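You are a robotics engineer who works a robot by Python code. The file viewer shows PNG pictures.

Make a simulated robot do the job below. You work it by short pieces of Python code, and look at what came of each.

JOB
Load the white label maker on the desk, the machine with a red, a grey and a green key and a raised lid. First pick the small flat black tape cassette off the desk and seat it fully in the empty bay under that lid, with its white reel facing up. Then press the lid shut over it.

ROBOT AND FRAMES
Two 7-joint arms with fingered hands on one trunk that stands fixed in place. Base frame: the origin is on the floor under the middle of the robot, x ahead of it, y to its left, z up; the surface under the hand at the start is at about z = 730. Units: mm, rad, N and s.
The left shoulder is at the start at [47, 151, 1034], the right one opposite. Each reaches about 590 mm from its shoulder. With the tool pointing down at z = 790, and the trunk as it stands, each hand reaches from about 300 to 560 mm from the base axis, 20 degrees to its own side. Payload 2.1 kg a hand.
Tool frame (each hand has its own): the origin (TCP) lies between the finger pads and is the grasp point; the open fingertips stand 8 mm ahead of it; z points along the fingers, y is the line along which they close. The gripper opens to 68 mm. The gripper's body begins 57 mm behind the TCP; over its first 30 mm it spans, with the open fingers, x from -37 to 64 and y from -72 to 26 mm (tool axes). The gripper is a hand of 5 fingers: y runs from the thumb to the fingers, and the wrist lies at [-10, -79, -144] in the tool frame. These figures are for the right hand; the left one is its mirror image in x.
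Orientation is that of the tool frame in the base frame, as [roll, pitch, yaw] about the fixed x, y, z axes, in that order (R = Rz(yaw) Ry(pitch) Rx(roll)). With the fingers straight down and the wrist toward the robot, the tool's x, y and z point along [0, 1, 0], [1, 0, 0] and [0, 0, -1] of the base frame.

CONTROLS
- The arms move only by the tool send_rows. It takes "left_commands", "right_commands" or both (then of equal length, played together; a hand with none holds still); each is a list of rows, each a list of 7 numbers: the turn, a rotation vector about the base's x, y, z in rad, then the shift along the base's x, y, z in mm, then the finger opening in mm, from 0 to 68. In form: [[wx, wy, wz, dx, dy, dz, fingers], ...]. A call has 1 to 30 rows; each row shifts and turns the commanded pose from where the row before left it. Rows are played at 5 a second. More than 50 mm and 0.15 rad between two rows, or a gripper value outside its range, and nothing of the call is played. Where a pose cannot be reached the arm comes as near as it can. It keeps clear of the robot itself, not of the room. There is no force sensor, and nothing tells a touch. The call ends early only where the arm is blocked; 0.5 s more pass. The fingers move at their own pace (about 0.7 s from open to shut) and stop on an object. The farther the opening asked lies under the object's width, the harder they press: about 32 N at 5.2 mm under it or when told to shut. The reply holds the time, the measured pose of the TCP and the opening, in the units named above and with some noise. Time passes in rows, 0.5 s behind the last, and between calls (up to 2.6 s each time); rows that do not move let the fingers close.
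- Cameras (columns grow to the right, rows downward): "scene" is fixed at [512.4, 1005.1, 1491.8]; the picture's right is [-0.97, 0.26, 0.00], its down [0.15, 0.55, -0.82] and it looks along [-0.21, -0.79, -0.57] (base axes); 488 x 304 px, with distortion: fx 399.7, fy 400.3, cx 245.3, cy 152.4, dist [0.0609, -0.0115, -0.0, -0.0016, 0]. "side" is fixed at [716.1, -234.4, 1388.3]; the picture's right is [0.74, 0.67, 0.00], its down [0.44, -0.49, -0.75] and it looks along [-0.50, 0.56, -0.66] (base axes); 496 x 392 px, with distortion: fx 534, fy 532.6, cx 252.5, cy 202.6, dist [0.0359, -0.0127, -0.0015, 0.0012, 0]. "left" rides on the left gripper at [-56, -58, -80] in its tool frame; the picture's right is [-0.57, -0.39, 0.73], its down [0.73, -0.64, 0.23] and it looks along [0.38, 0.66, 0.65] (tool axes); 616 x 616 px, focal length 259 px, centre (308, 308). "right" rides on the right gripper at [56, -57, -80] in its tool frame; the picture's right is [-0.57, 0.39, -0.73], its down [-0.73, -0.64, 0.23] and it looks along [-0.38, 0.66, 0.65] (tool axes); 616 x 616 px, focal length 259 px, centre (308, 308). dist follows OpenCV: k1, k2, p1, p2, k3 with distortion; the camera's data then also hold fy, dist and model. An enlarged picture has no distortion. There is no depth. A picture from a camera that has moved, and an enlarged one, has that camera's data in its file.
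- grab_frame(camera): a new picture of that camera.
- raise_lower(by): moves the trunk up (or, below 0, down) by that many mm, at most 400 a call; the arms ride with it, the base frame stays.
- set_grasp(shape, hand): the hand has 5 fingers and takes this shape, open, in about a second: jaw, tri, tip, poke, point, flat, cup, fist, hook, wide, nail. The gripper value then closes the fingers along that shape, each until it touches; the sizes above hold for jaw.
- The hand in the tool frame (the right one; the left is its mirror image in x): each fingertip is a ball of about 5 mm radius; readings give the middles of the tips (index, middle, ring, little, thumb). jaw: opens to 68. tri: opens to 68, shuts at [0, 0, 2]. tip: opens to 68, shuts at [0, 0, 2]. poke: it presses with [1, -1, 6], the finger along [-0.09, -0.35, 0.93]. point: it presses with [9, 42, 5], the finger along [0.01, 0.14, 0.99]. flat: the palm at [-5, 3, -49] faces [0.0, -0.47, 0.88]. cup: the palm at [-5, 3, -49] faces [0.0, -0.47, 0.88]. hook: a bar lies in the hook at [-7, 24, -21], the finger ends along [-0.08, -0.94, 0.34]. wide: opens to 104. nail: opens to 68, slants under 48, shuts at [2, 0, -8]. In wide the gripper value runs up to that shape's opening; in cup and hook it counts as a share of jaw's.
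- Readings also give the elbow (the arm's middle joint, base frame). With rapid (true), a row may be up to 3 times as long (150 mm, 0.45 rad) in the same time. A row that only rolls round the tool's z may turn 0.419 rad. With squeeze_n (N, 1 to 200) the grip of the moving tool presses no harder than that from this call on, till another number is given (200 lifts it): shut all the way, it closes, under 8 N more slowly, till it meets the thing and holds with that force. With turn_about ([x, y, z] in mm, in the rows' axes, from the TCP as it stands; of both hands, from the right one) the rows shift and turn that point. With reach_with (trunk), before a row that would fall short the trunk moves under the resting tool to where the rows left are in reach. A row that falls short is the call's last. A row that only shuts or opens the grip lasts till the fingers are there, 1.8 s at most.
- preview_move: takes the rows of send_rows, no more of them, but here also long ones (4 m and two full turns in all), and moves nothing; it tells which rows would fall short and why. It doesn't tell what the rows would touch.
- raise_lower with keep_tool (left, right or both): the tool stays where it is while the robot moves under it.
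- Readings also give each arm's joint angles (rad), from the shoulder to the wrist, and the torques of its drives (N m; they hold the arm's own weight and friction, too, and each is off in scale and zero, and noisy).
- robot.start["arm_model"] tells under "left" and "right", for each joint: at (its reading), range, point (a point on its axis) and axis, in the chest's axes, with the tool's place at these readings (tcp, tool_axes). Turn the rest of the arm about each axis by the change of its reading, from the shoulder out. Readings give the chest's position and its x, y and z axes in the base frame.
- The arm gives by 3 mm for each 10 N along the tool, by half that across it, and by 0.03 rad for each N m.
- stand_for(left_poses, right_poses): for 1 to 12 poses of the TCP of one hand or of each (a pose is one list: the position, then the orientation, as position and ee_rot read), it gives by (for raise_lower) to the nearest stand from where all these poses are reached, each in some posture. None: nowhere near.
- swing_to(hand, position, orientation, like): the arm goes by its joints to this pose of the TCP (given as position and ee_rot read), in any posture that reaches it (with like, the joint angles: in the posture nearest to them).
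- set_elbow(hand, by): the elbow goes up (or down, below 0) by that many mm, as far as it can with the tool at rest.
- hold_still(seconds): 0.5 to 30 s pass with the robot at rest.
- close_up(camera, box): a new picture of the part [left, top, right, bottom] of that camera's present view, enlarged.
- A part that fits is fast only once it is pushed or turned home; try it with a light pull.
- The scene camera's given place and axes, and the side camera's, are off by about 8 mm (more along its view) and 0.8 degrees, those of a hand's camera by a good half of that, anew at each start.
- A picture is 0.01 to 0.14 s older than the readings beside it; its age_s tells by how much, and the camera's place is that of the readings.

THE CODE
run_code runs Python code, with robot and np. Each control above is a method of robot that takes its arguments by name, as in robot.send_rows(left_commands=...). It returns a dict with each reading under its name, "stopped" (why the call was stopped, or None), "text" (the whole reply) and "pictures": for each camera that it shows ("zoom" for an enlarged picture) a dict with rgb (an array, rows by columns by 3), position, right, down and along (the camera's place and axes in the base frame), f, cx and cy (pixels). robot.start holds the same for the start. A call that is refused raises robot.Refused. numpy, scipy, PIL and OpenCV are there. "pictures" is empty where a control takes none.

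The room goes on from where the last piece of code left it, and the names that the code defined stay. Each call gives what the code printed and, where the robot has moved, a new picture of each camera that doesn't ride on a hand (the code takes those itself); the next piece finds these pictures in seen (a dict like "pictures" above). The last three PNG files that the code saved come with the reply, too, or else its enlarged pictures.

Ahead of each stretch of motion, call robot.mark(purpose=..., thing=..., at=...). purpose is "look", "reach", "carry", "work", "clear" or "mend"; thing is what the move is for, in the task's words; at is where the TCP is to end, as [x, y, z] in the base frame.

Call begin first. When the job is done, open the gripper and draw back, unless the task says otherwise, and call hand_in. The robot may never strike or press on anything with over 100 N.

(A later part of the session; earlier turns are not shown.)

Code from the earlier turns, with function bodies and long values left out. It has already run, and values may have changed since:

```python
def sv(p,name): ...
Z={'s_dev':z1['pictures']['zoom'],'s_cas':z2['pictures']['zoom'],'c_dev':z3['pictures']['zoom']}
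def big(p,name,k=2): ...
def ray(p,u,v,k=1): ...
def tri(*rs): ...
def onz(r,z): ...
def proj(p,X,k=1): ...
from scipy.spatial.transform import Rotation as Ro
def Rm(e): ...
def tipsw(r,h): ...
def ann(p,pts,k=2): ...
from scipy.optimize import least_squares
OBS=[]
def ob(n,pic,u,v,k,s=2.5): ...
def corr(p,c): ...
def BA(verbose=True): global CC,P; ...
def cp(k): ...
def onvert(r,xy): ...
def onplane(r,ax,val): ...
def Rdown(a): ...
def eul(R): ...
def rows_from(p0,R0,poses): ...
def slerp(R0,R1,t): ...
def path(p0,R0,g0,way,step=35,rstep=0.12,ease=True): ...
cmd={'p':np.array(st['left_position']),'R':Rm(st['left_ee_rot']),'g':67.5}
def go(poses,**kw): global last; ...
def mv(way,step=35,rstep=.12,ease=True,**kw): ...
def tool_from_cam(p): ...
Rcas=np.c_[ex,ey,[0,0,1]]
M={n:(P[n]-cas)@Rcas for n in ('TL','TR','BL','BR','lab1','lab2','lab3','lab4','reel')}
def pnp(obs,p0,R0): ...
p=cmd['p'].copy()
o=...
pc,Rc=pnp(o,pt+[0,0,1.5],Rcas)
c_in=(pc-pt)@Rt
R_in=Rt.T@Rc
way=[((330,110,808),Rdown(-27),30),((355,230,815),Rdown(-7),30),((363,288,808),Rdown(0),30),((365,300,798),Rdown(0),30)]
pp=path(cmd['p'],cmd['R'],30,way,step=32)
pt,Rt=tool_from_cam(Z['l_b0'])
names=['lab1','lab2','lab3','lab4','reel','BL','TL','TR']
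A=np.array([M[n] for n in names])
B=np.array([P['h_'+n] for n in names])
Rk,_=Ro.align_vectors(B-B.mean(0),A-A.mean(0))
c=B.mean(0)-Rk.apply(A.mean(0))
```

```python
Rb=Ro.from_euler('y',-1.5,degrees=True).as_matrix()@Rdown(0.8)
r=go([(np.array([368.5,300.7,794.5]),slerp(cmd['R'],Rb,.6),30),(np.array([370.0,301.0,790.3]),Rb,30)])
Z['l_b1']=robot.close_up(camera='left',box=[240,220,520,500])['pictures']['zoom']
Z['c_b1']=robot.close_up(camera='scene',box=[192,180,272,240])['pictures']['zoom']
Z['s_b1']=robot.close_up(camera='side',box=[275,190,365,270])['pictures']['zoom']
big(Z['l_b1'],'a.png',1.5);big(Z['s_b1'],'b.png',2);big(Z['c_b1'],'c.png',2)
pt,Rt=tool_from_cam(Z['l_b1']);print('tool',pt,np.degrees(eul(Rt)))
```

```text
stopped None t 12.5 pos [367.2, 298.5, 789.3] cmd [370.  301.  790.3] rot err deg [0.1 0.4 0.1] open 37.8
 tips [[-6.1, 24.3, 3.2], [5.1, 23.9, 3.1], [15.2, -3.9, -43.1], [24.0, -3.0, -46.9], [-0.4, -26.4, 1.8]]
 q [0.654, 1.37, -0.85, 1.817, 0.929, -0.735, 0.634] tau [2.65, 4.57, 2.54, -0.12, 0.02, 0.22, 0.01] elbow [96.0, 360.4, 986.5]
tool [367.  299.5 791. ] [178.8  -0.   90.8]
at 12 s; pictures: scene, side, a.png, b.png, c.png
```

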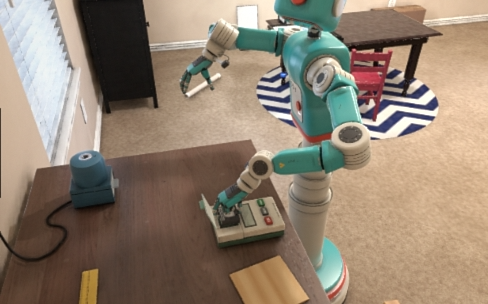

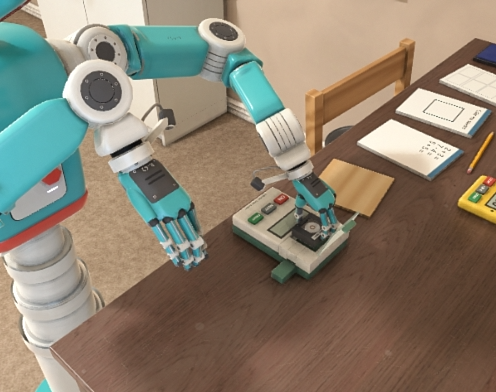

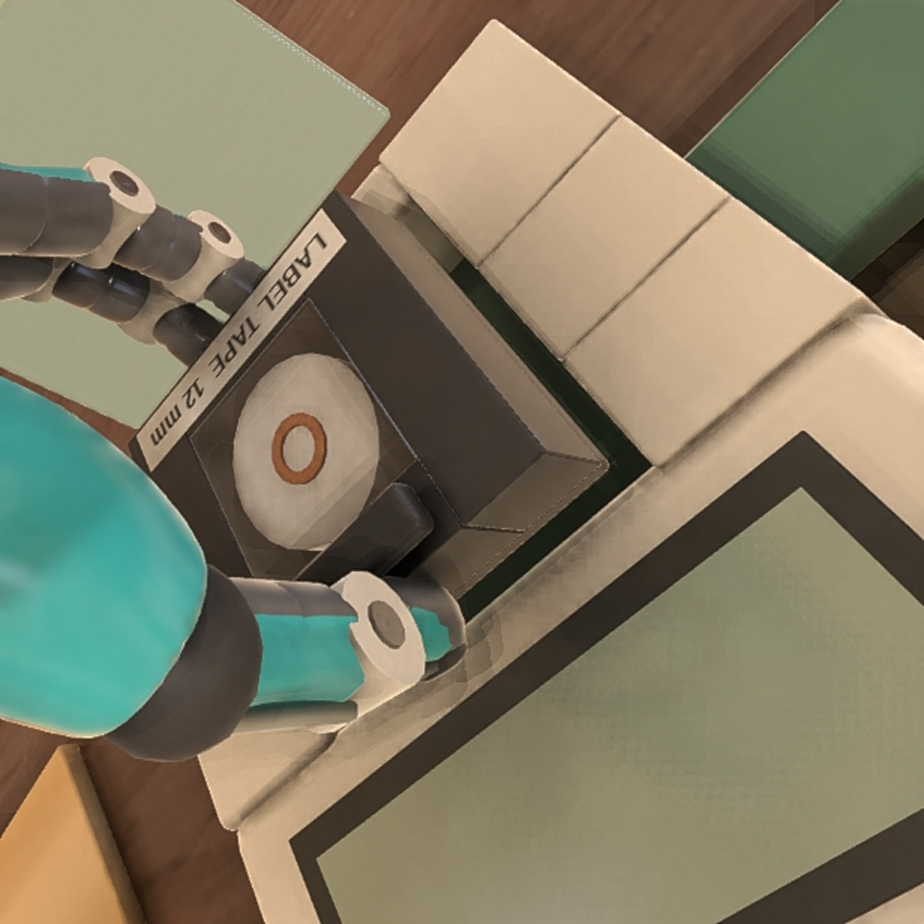

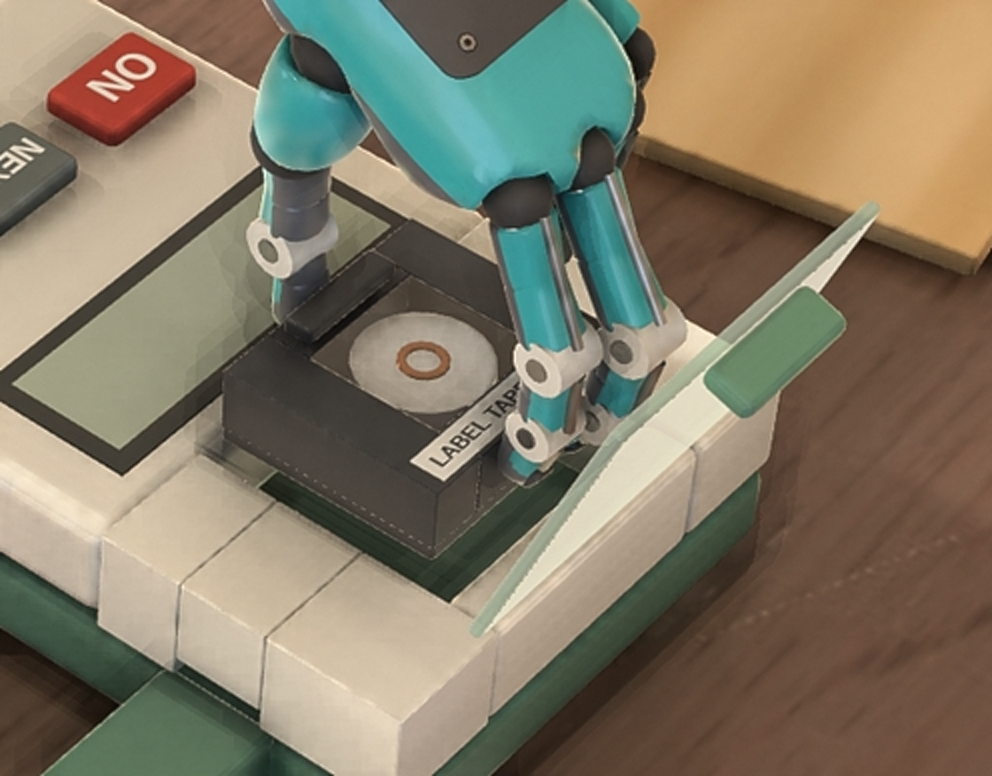

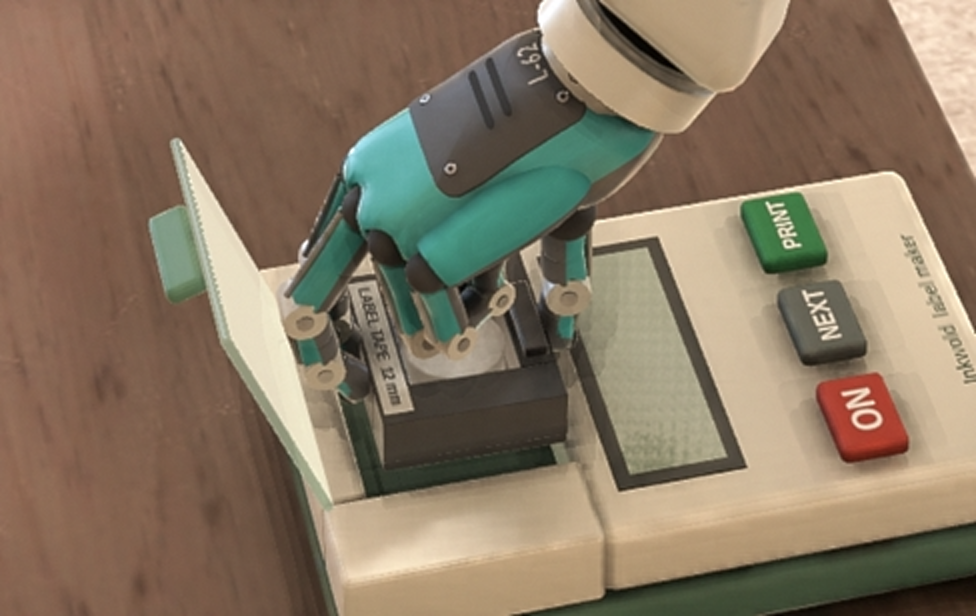

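```python
for n,a,b in [('lab3',(442,482),(349,282)),('lab4',(410,461),(374,278)),('TR',(413,219),(566,394))]:
    X,e=tri(ray(cp('s_b1'),*a,2),ray(cp('c_b1'),*b,2)); print(n,X,e,'moved',X-P['h_'+n])
# hand camera pose from the machine's points
ob2=[('d2',804,430),('d1',289,842),('s1i',563,360),('s2i',478,267),('s1o',730,197),('s2o',622,114)]
def res(x):
    q=dict(cp('l_b1')); q['position']=q['position']+x
    return np.ravel([proj(q,P[n],1.5)-[u,v] for n,u,v in ob2])
s=least_squares(res,np.zeros(3)); print('shift',s.x,np.abs(s.fun).max())
pt0,Rt0=tool_from_cam(Z['l_b0']); cin=(c-pt0)@Rt0
print('cassette now',pt+s.x+Rt@cin, np.degrees(eul(Rt@Rt0.T@Rk.as_matrix())))
```

```text
lab3 [387.  275.2 792.5] [0.3, 0.3] moved [ 4.5  1.1 -7.2]
lab4 [380.6 275.3 792.8] [0.0, 0.0] moved [ 4.8  1.1 -7.1]
TR [344.2 324.2 791.3] [0.0, 0.0] moved [ 3.9  0.8 -7.8]
shift [ 0.5 -0.7 -1.4] 1.322907811625555
cassette now [366.  298.7 791.2] [-0.5 -0.9 -0.2]
at 12 s; pictures: none, as the robot has not moved
```

```python
p=cmd['p'].copy()
r=go([(p+[1.3,0,-2.5],Rb,30),(p+[1.4,0,-6],Rb,30),(p+[1.4,0,-9.0],Rb,30)])
Z['l_b2']=robot.close_up(camera='left',box=[240,220,520,500])['pictures']['zoom']
Z['c_b2']=robot.close_up(camera='scene',box=[192,180,272,240])['pictures']['zoom']
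Z['s_b2']=robot.close_up(camera='side',box=[275,190,365,270])['pictures']['zoom']
big(Z['l_b2'],'a.png',1.5);big(Z['s_b2'],'b.png',2);big(Z['c_b2'],'c.png',2)
pt,Rt=tool_from_cam(Z['l_b2']);print('tool',pt,np.degrees(eul(Rt)))
```

```text
stopped None t 13.3 pos [369.1, 300.1, 780.7] cmd [371.4 301.  781.3] rot err deg [-0.1 -0.3  0.1] open 37.8
 tips [[-6.1, 24.3, 3.2], [5.1, 23.9, 3.1], [15.2, -3.9, -43.1], [24.0, -3.0, -46.9], [-0.4, -26.4, 1.8]]
 q [0.639, 1.347, -0.855, 1.785, 0.906, -0.703, 0.635] tau [2.49, 3.89, 2.5, 0.2, -0.14, 0.19, 0.08] elbow [94.4, 358.8, 982.6]
tool [370.1 300.  780.9] [178.4   0.1  90.8]
at 13 s; pictures: scene, side, a.png, b.png, c.png
```

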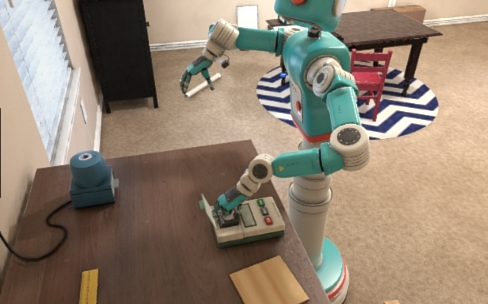

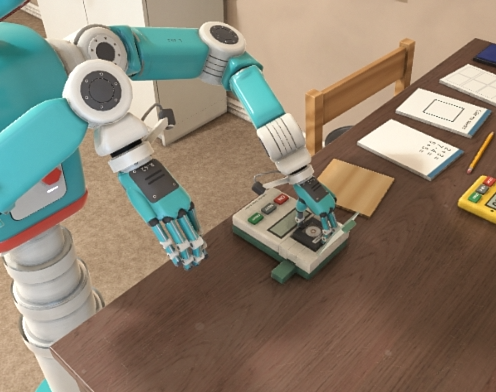

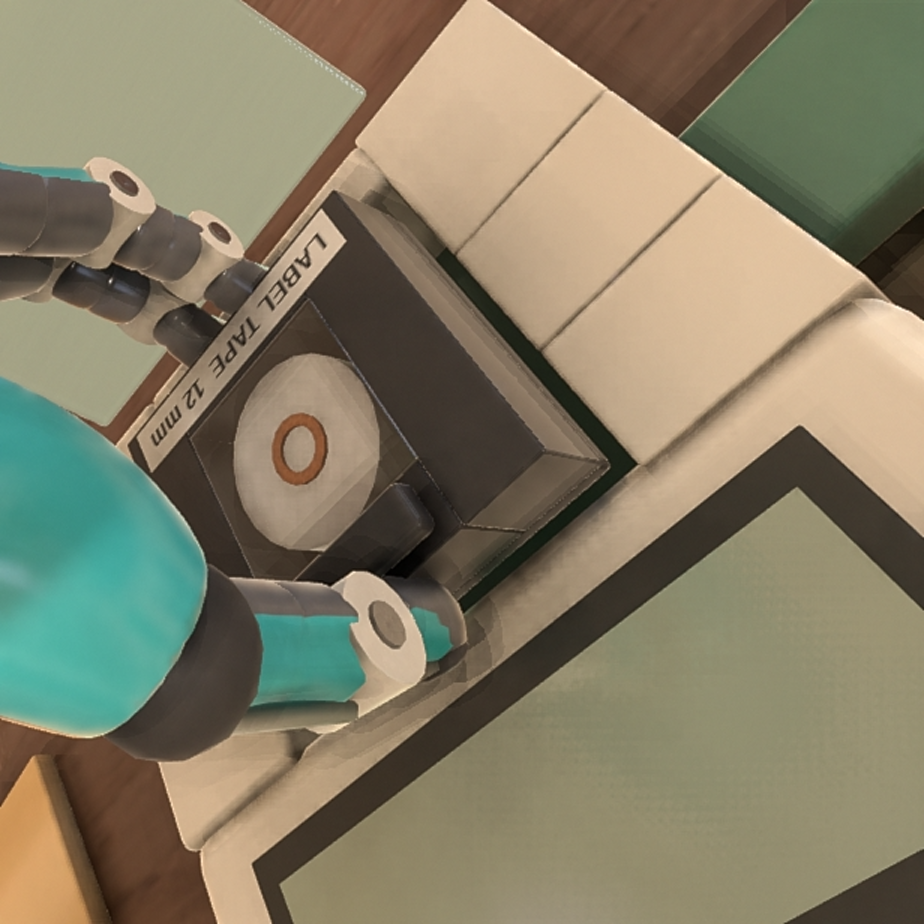

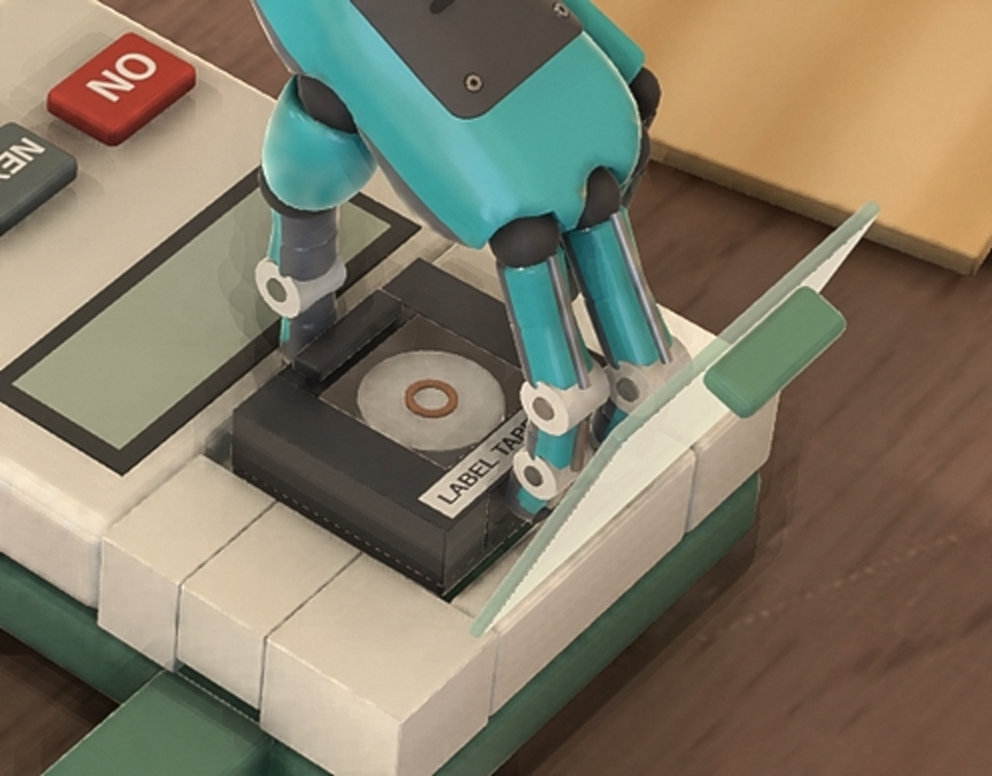

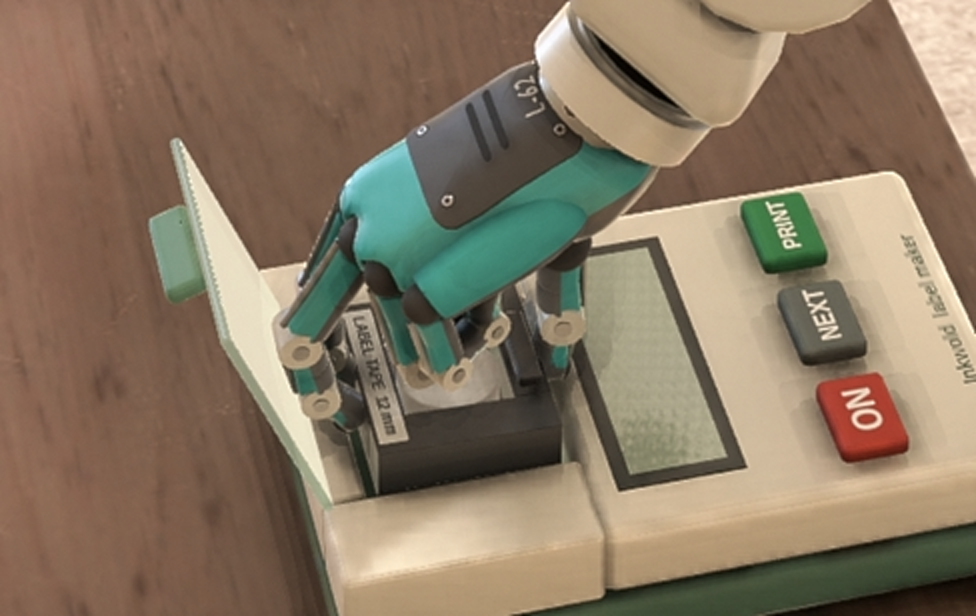

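```python
for n,a,b in [('lab3',(451,519),(344,311)),('lab4',(418,497),(369,307)),('TR',(421,258),(560,424))]:
    X,e=tri(ray(cp('s_b2'),*a,2),ray(cp('c_b2'),*b,2)); print(n,X,e,'centre',c+X-P['h_'+n])
p=cmd['p'].copy()
r=go([(p+[-1.2,0,-0.5],Rb,41),(p+[-2.4,0,-0.5],Rb,45),(p+[-2.6,0,-0.3],Rb,49)])
Z['l_b3']=robot.close_up(camera='left',box=[240,220,520,500])['pictures']['zoom']
Z['c_b3']=robot.close_up(camera='scene',box=[192,180,272,240])['pictures']['zoom']
Z['s_b3']=robot.close_up(camera='side',box=[275,190,365,270])['pictures']['zoom']
big(Z['l_b3'],'a.png',1.5);big(Z['s_b3'],'b.png',2);big(Z['c_b3'],'c.png',2)
```

```text
lab3 [388.8 276.2 784.3] [0.3, 0.3] centre [367.7 299.9 783.7]
lab4 [382.2 276.4 784.6] [0.1, 0.1] centre [367.9 299.8 783.8]
TR [346.  325.  782.7] [0.0, 0.0] centre [367.2 299.4 782.7]
stopped None t 14.5 pos [367.0, 299.8, 779.8] cmd [368.8 301.  781. ] rot err deg [-0.  -0.1  0.1] open 50.1
 tips [[-6.4, 28.3, 2.0], [5.6, 28.6, 2.8], [15.2, -3.9, -43.1], [24.0, -3.0, -46.9], [0.1, -31.9, 1.8]]
 q [0.63, 1.358, -0.857, 1.796, 0.899, -0.696, 0.646] tau [3.51, 3.55, 2.9, -0.07, -0.14, 0.29, 0.05] elbow [94.9, 360.3, 984.8]
at 15 s; pictures: scene, side, a.png, b.png, c.png
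```

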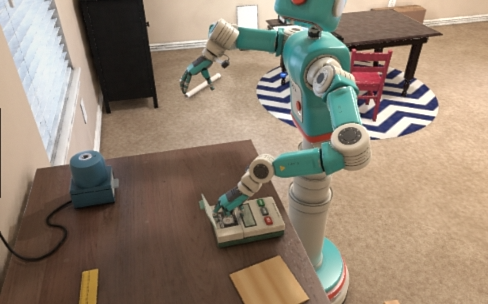

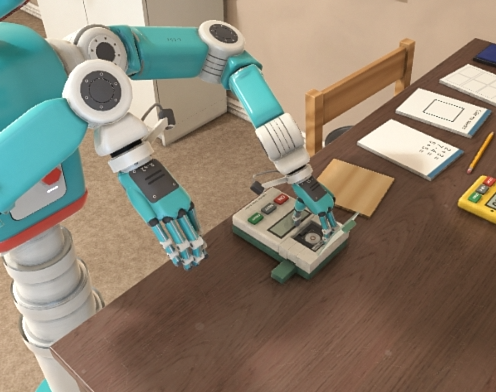

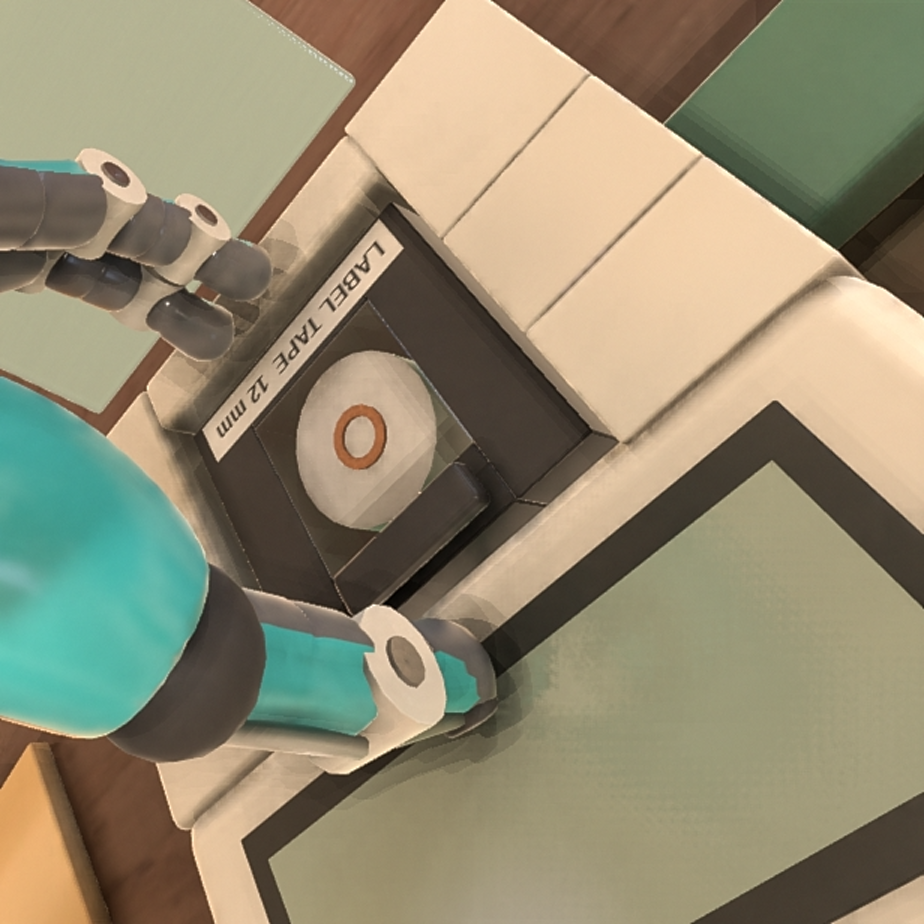

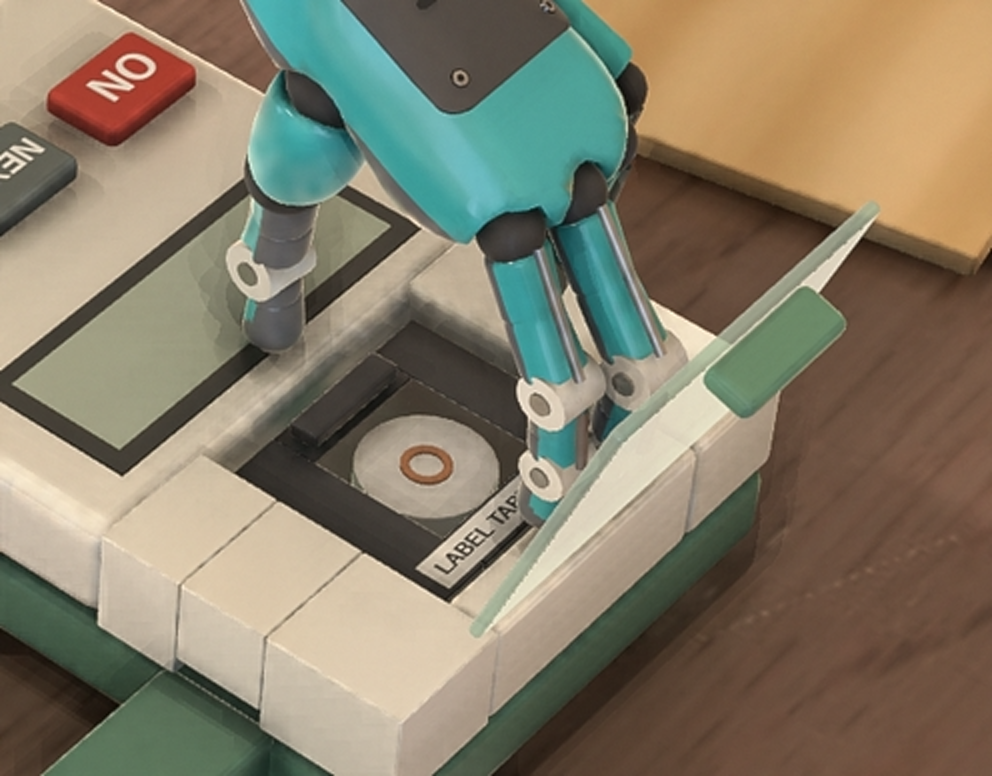

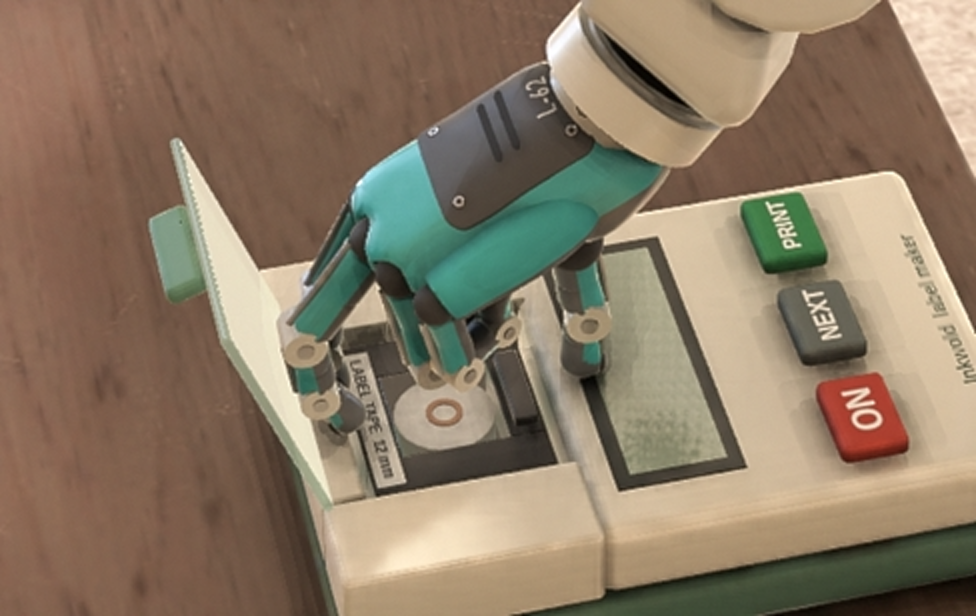

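```python
ob2=[('d2',776,400),('d1',242,846),('s1i',526,333),('s2i',443,238),('s1o',702,156),('s2o',590,74)]
def res(x):
    q=dict(cp('l_b3')); q['position']=q['position']+x
    return np.ravel([proj(q,P[n],1.5)-[u,v] for n,u,v in ob2])
s=least_squares(res,np.zeros(3)); print('shift',s.x,np.abs(s.fun).max())
ql=dict(cp('l_b3')); ql['position']=ql['position']+s.x
for n,a,b,l in [('lab3',(447,589),(343,355),(382,219)),('lab4',(415,568),(367,351),(404,246)),('reel',(426,464),(444,412),(360,436)),('lab1',None,(407,483),(217,463)),('lab2',None,(380,487),(203,433)),('TR',(413,320),None,None),('TL',None,None,(590,432))]:
    rs=[ray(q,*uv,k) for q,uv,k in ((cp('s_b3'),a,2),(cp('c_b3'),b,2),(ql,l,1.5)) if uv]
    if len(rs)>1: X,e=tri(*rs); print(n,X,e)
    else: print(n,'at z=768.6',onz(rs[0],768.6))
# lid tab
for n,a,b in [('tab top outer -y',(708,372),(150,218)),('tab outer +y',(846,324),(170,302)),('tab outer -y',(745,417),(150,218)),('lid +y',(875,207),(226,340)),('lid -y',(613,440),(176,141))]:
    print(n,*tri(ray(cp('s_b3'),*a,2),ray(cp('c_b3'),*b,2)))
```

```text
shift [ 0.1 -1.1 -1. ] 1.8252858692545715
lab3 [389.7 275.5 769. ] [0.5, 0.5, 0.1]
lab4 [383.3 275.6 769.2] [0.1, 0.1, 0.1]
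reel [368.7 298.4 766.7] [0.2, 0.1, 0.1]
lab1 [382.9 321.6 768.8] [0.1, 0.1]
lab2 [389.3 321.5 768.9] [0.0, 0.0]
TR at z=768.6 [346.2 324.1 768.6]
TL at z=768.6 [346.9 272.9 768.6]
tab top outer -y [431.3 285.5 835.1] [4.0, 4.0]
tab outer +y [434.9 312.9 831.4] [0.1, 0.1]
tab outer -y [435.1 284.3 832. ] [0.3, 0.3]
lid +y [425.5 333.9 836.6] [0.3, 0.3]
lid -y [425.  263.1 836. ] [0.1, 0.1]
at 15 s; pictures: none, as the robot has not moved
```

```python
robot.mark(purpose='work',thing='tape cassette',at=[370,299,775])
p=cmd['p'].copy(); R1=Rdown(0.8)
r=go([(p+[0,0,4],Rb,36),(p+[1.5,-0.5,5],slerp(Rb,R1,.5),20),(p+[3,-1,3],R1,8),(p+[3.5,-1,-1],R1,8),(p+[3.5,-1,-4.5],R1,8),(p+[3.5,-1,-7.5],R1,8)])
Z['l_b4']=robot.close_up(camera='left',box=[240,220,520,500])['pictures']['zoom']
Z['c_b4']=robot.close_up(camera='scene',box=[192,180,272,240])['pictures']['zoom']
Z['s_b4']=robot.close_up(camera='side',box=[275,190,365,270])['pictures']['zoom']
big(Z['l_b4'],'a.png',1.5);big(Z['s_b4'],'b.png',2);big(Z['c_b4'],'c.png',2)
```

```text
stopped None t 16.2 pos [370.2, 299.4, 773.8] cmd [372.3 300.  773.5] rot err deg [ 0.2 -0.4 -0.1] open 6.9
 tips [[-6.4, 6.7, 1.9], [6.3, 6.8, 2.7], [16.0, -5.3, -36.7], [24.2, -4.6, -41.1], [0.4, -5.1, 1.6]]
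 q [0.651, 1.312, -0.859, 1.754, 0.916, -0.731, 0.604] tau [1.89, 3.0, 1.14, -0.26, 0.17, -0.26, -0.03] elbow [99.9, 354.8, 975.9]
at 16 s; pictures: scene, side, a.png, b.png, c.png
```

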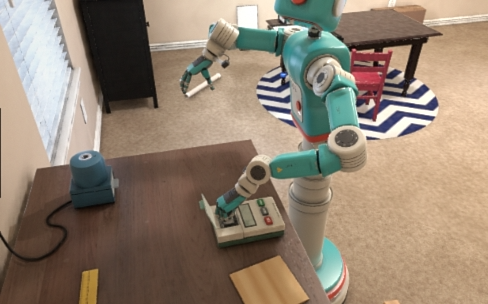

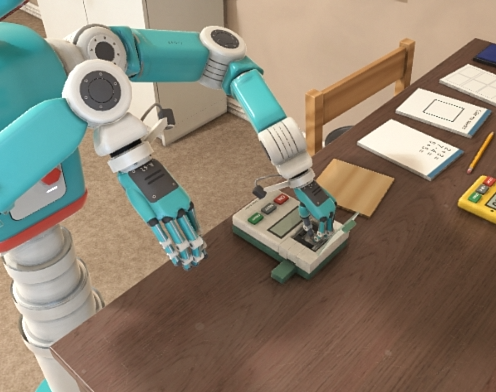

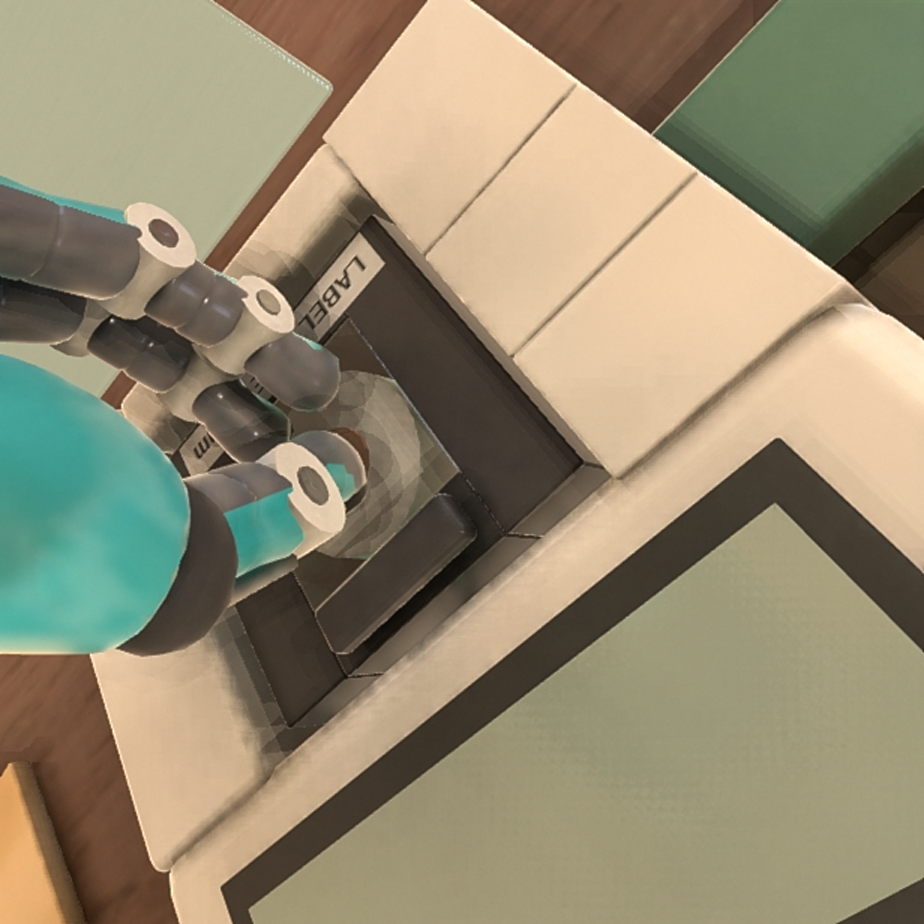

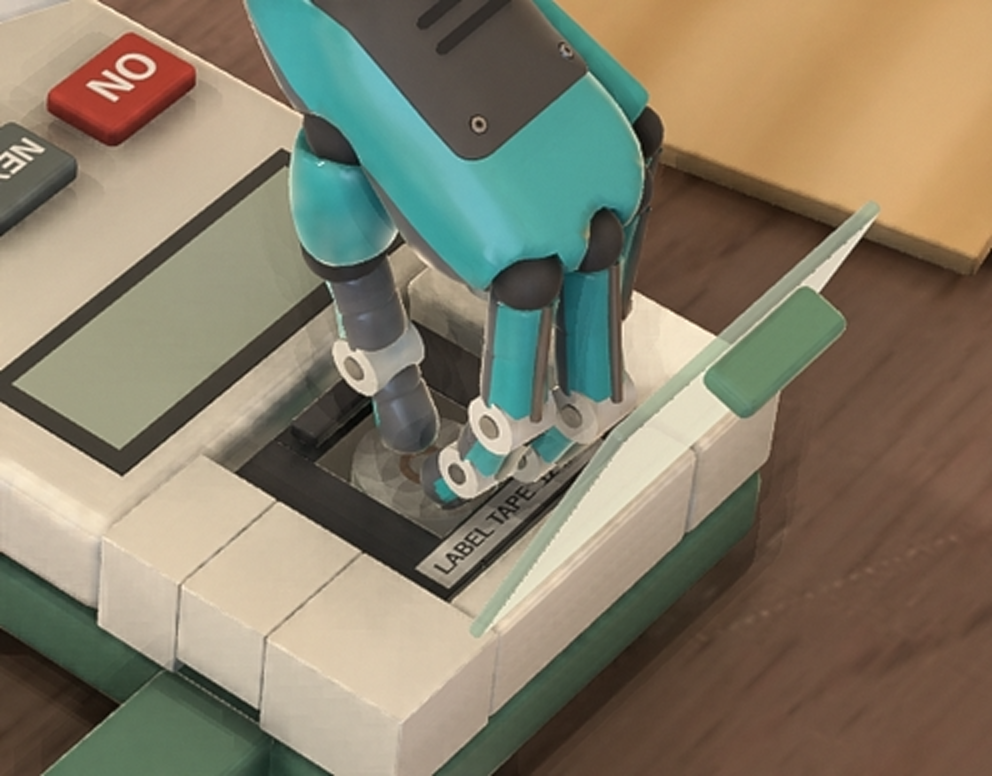

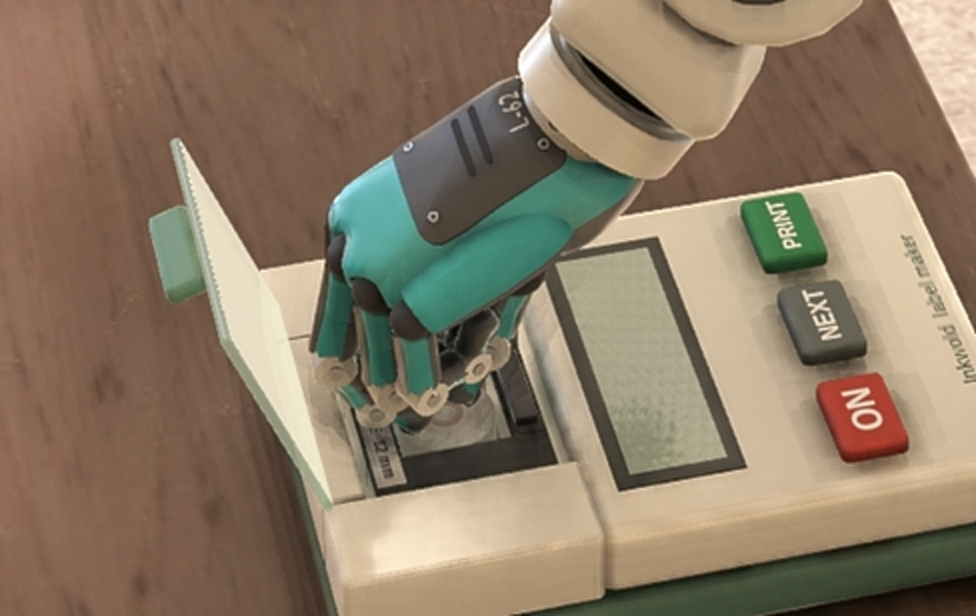

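```python
robot.mark(purpose='reach',thing='lid',at=[442,299,832])
r=mv([((374,300,805),R1,8),((392,300,845),Rdown(0),8),((412,300,858),Rdown(0),8)],step=28)
r=robot.set_grasp(shape='poke',hand='left'); print(r['text']); last=r
Z['c_p0']=robot.close_up(camera='scene',box=[180,160,280,240])['pictures']['zoom']
Z['s_p0']=robot.close_up(camera='side',box=[275,160,385,270])['pictures']['zoom']
big(Z['s_p0'],'b.png',2);big(Z['c_p0'],'c.png',2)
```

```text
stopped None t 17.6 pos [410.5, 300.0, 859.3] cmd [412. 300. 858.] rot err deg [-0.1  0.1 -0.2] open 8.0
 tips [[-5.1, 9.1, 2.1], [6.1, 8.4, 2.0], [15.3, -4.9, -35.6], [24.2, -4.6, -41.1], [0.0, -9.3, 2.1]]
 q [0.948, 1.21, -0.75, 1.656, 1.115, -1.082, 0.368] tau [3.6, 2.71, 2.56, 0.5, -0.07, 0.09, 0.07] elbow [129.6, 346.5, 984.5]
clock: 19.2
left_position: [410.2, 300.1, 858.9]
left_ee_rot: [-3.14, 0.0, 1.57]
left_opening: 0.0
left_shape: poke
left_fingertips: [[-0.8, 2.5, 3.0], [5.9, -2.0, -28.5], [17.4, -3.6, -33.8], [25.3, -5.3, -37.0], [-7.3, 0.1, -25.3]]
left_joint angles: [0.946, 1.211, -0.75, 1.658, 1.114, -1.082, 0.372]
left_joint torques: [3.81, 3.01, 2.55, 0.18, -0.03, 0.11, 0.04]
left_elbow: [129.6, 346.5, 984.5]
right_position: [384.1, 9.5, 989.9]
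right_ee_rot: [-3.137, 0.002, 1.571]
right_opening: 67.5
right_shape: jaw
right_fingertips: [[3.2, 37.9, 2.4], [-6.5, 39.4, 2.9], [-17.4, 38.7, -0.1], [-28.4, 37.4, -12.3], [0.0, -38.8, 0.7]]
right_joint angles: [1.794, 0.278, -1.236, 1.73, -2.072, 1.798, -1.838]
right_joint torques: [5.28, 0.4, 2.36, 0.26, -0.26, -0.02, 0.01]
right_elbow: [264.0, -189.5, 1062.9]
trunk travel left (down, up): [-275.0, 629.0]
chest position: [32.0, 1.3, 1035.5]
chest axes: [[0.9921, -0.0002, -0.1255], [0.0, 1.0, -0.0017], [0.1255, 0.0017, 0.9921]]
at 19 s; pictures: scene, side, b.png, c.png
```

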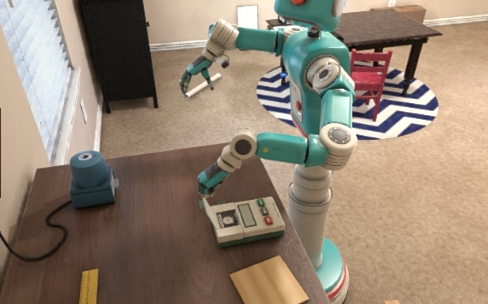

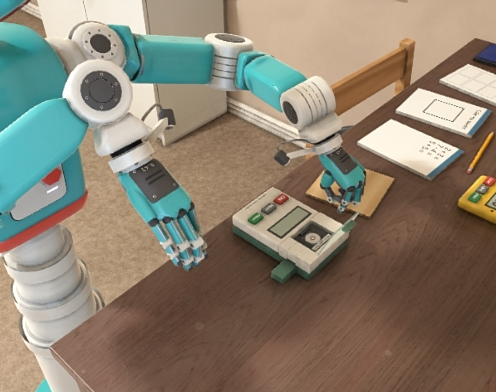

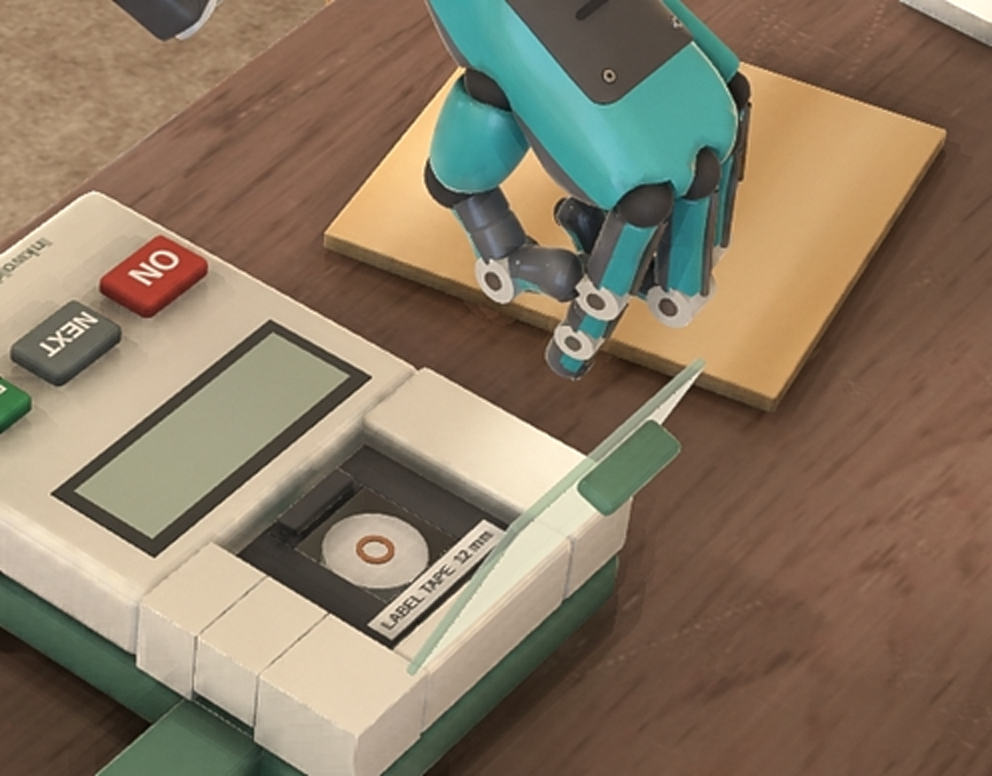

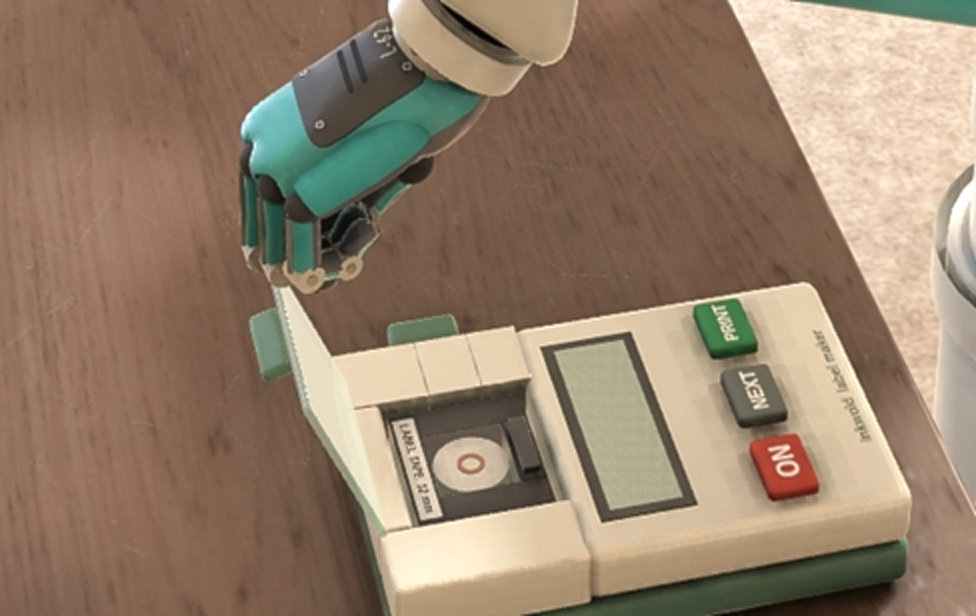

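```python
H=np.array([402.4,298.7,774.5])
def arc(th,r=62,n=15.7):
    t=np.radians(th); u=np.array([-np.cos(t),0,np.sin(t)]); nn=np.array([np.sin(t),0,np.cos(t)])
    return H+r*u+n*nn-np.array([2.5,-0.8,-3.0])+np.array([1.8,0.3,0])
R2=Rdown(0)
app=[(np.array([424,300,857.]),R2,0),(np.array([439,300,851.]),R2,0),(np.array([446,299.8,839.]),R2,0),(arc(110,n=21),R2,0)]
sw=[(arc(th),R2,0) for th in (107,99,89,78,66,54,42,31,21,13,7,3,0)]
print([a[0].round(1) for a in app+sw])
pv=robot.preview_move(left_commands=rows_from(cmd['p'],cmd['R'],app+sw)); print(pv['text'])
if 'every row is in reach' in pv['text']:
    robot.mark(purpose='work',thing='lid',at=[float(x) for x in arc(0)])
    r=go(app+sw)
    Z['l_q0']=robot.close_up(camera='left',box=[240,220,520,500])['pictures']['zoom']
    Z['c_q0']=robot.close_up(camera='scene',box=[192,180,272,240])['pictures']['zoom']
    Z['s_q0']=robot.close_up(camera='side',box=[275,190,365,270])['pictures']['zoom']
    big(Z['l_q0'],'a.png',1.5);big(Z['s_q0'],'b.png',2);big(Z['c_q0'],'c.png',2)
```

```text
[array([424., 300., 857.]), array([439., 300., 851.]), array([446. , 299.8, 839. ]), array([442.6, 299.8, 828.6]), array([434.8, 299.8, 832.2]), array([426.9, 299.8, 836.3]), array([416.3, 299.8, 839.8]), array([404.2, 299.8, 841.4]), array([390.8, 299.8, 840.5]), array([378. , 299.8, 836.9]), array([366.1, 299.8, 830.7]), array([356.6, 299.8, 822.9]), array([349.4, 299.8, 814.4]), array([344.8, 299.8, 806.7]), array([342.1, 299.8, 800.6]), array([340.6, 299.8, 796.4]), array([339.7, 299.8, 793.2])]
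every row is in reach
left fingertips at the last pose, as now bent (base frame): [[341.0, 298.0, 790.0], [336.0, 305.0, 822.0], [334.0, 316.0, 827.0], [332.0, 324.0, 830.0], [339.0, 292.0, 818.0]]
stopped None t 23.1 pos [339.0, 298.2, 792.4] cmd [339.7 299.8 793.2] rot err deg [ 0.   0.1 -0. ] open 0.0
 tips [[-0.8, 0.4, 1.9], [5.7, -2.1, -31.4], [17.0, -4.2, -36.6], [24.7, -6.4, -41.0], [-4.1, -2.9, -27.0]]
 q [0.548, 1.511, -0.833, 1.955, 0.913, -0.67, 0.731] tau [2.76, 4.22, 2.48, 0.04, 0.02, 0.18, 0.05] elbow [77.0, 366.4, 1010.5]
at 23 s; pictures: scene, side, a.png, b.png, c.png
```

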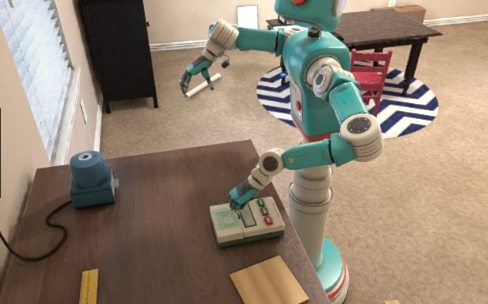

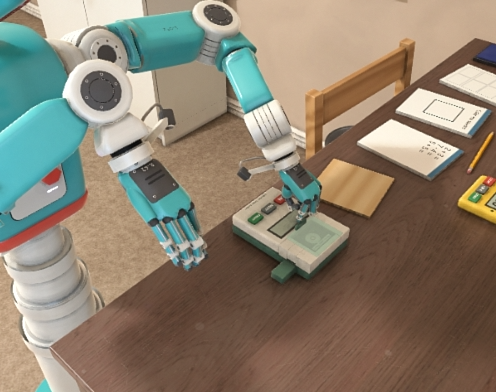

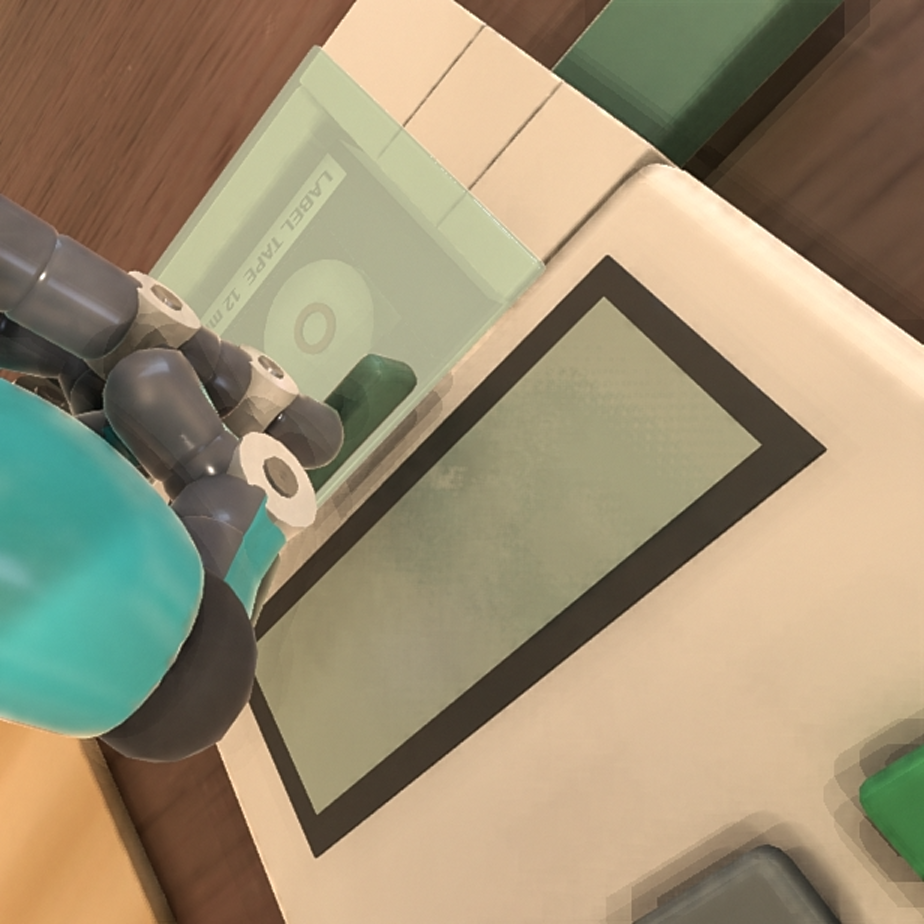

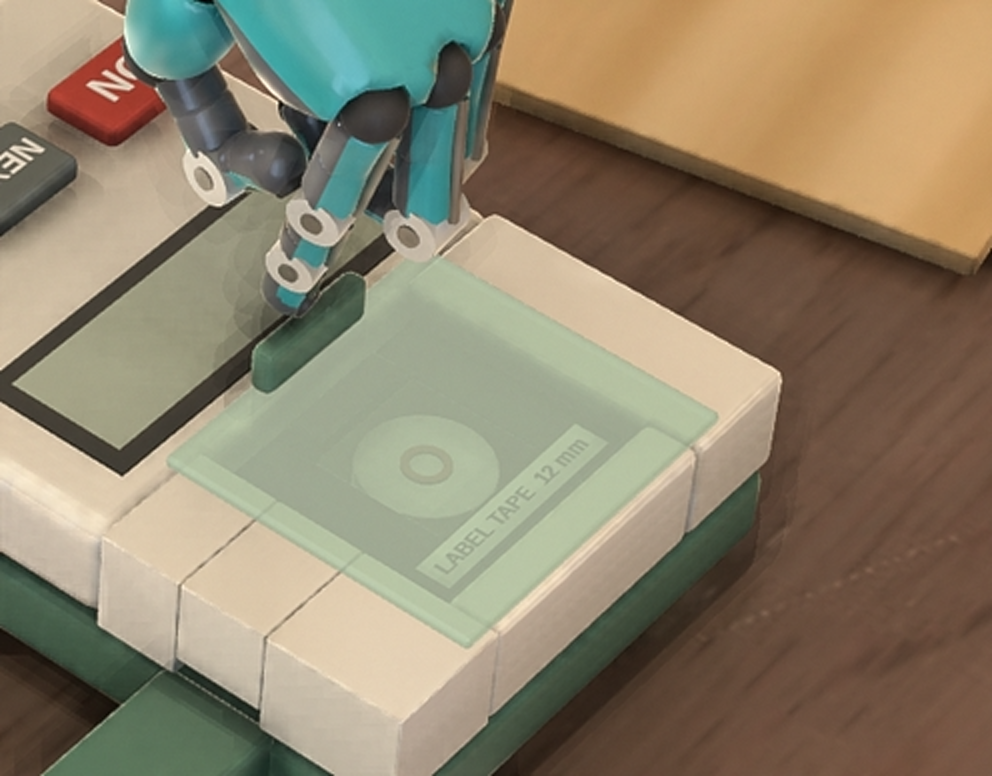

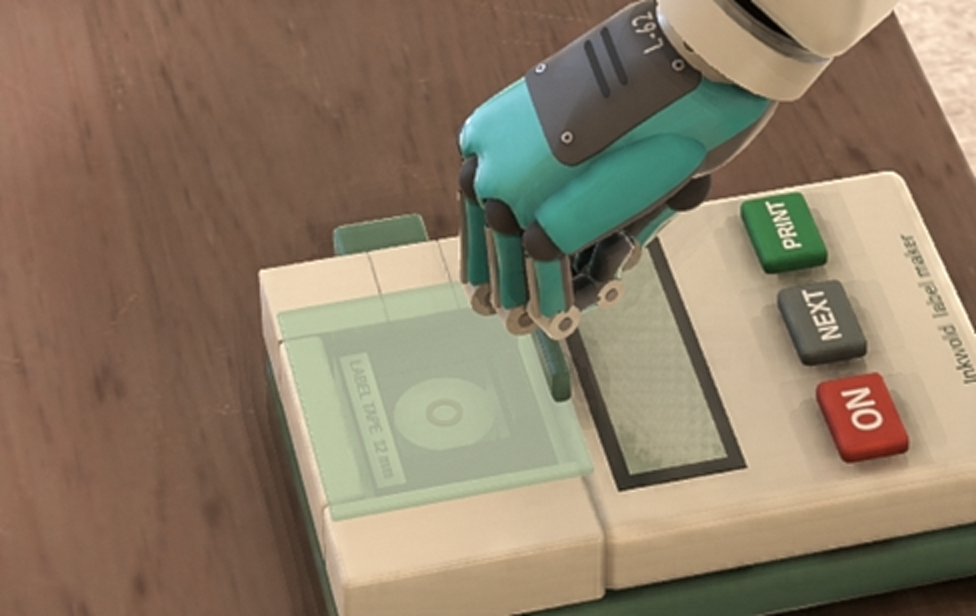

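```python
ob2=[('d2',609,254),('d4',826,450),('d3',316,858),('s1o',561,80),('s2o',486,25)]
def res(x):
    q=dict(cp('l_q0')); q['position']=q['position']+x
    return np.ravel([proj(q,P[n],1.5)-[u,v] for n,u,v in ob2])
s=least_squares(res,np.zeros(3)); print('shift',s.x,np.abs(s.fun).max())
ql=dict(cp('l_q0')); ql['position']=ql['position']+s.x
for n,a,b,l in [('lid front -y',(168,458),None,(543,265)),('lid front +y',(440,258),(592,467),None),('lid back -y',(472,640),(278,313),(316,46)),('lid back +y',(718,413),(331,513),None),('tab +y top',(356,275),(561,376),None),('tab -y top',(259,347),None,(376,358)),('tip',(286,292),None,(305,432))]:
    rs=[ray(q,*uv,k) for q,uv,k in ((cp('s_q0'),a,2),(cp('c_q0'),b,2),(ql,l,1.5)) if uv]
    X,e=tri(*rs); print(n,X,e)
print(tipsw(last,'left')[0])
```

```text
shift [ 0.2 -0.4 -0.5] 1.82981348709788
lid front -y [339.9 263.2 775.4] [0.1, 0.1]
lid front +y [342.  334.4 775.2] [1.7, 1.7]
lid back -y [403.1 263.5 775.3] [0.5, 0.2, 0.4]
lid back +y [403.4 333.7 776. ] [0.0, 0.0]
tab +y top [342.2 311.7 785.2] [0.3, 0.3]
tab -y top [341.6 284.8 786.9] [0.2, 0.2]
tip [338.8 296.4 790.8] [0.7, 0.7]
[339.4 297.4 790.5]
at 23 s; pictures: none, as the robot has not moved
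```

```python
robot.mark(purpose='work',thing='lid',at=[342,299,789])
p=cmd['p'].copy()
r=go([(p+[2.5,0.5,0],R2,0),(p+[3,0.5,-3],R2,0),(p+[3,0.5,-6],R2,0)])
Z['l_q1']=robot.close_up(camera='left',box=[240,220,520,500])['pictures']['zoom']
Z['c_q1']=robot.close_up(camera='scene',box=[192,180,272,240])['pictures']['zoom']
Z['s_q1']=robot.close_up(camera='side',box=[275,190,365,270])['pictures']['zoom']
big(Z['l_q1'],'a.png',1.5);big(Z['s_q1'],'b.png',2);big(Z['c_q1'],'c.png',2)
```

```text
stopped None t 24.1 pos [340.9, 300.5, 792.4] cmd [342.7 300.3 787.2] rot err deg [ 0.1 -0.4  0. ] open 0.0
 tips [[-1.7, 0.3, 1.8], [5.7, -2.1, -31.4], [17.0, -4.2, -36.6], [24.7, -6.4, -41.0], [-4.1, -2.9, -27.0]]
 q [0.552, 1.489, -0.827, 1.929, 0.915, -0.672, 0.712] tau [-1.45, 2.38, -1.74, 0.79, 0.76, -0.53, -0.03] elbow [77.7, 367.4, 1009.2]
at 24 s; pictures: scene, side, a.png, b.png, c.png
```

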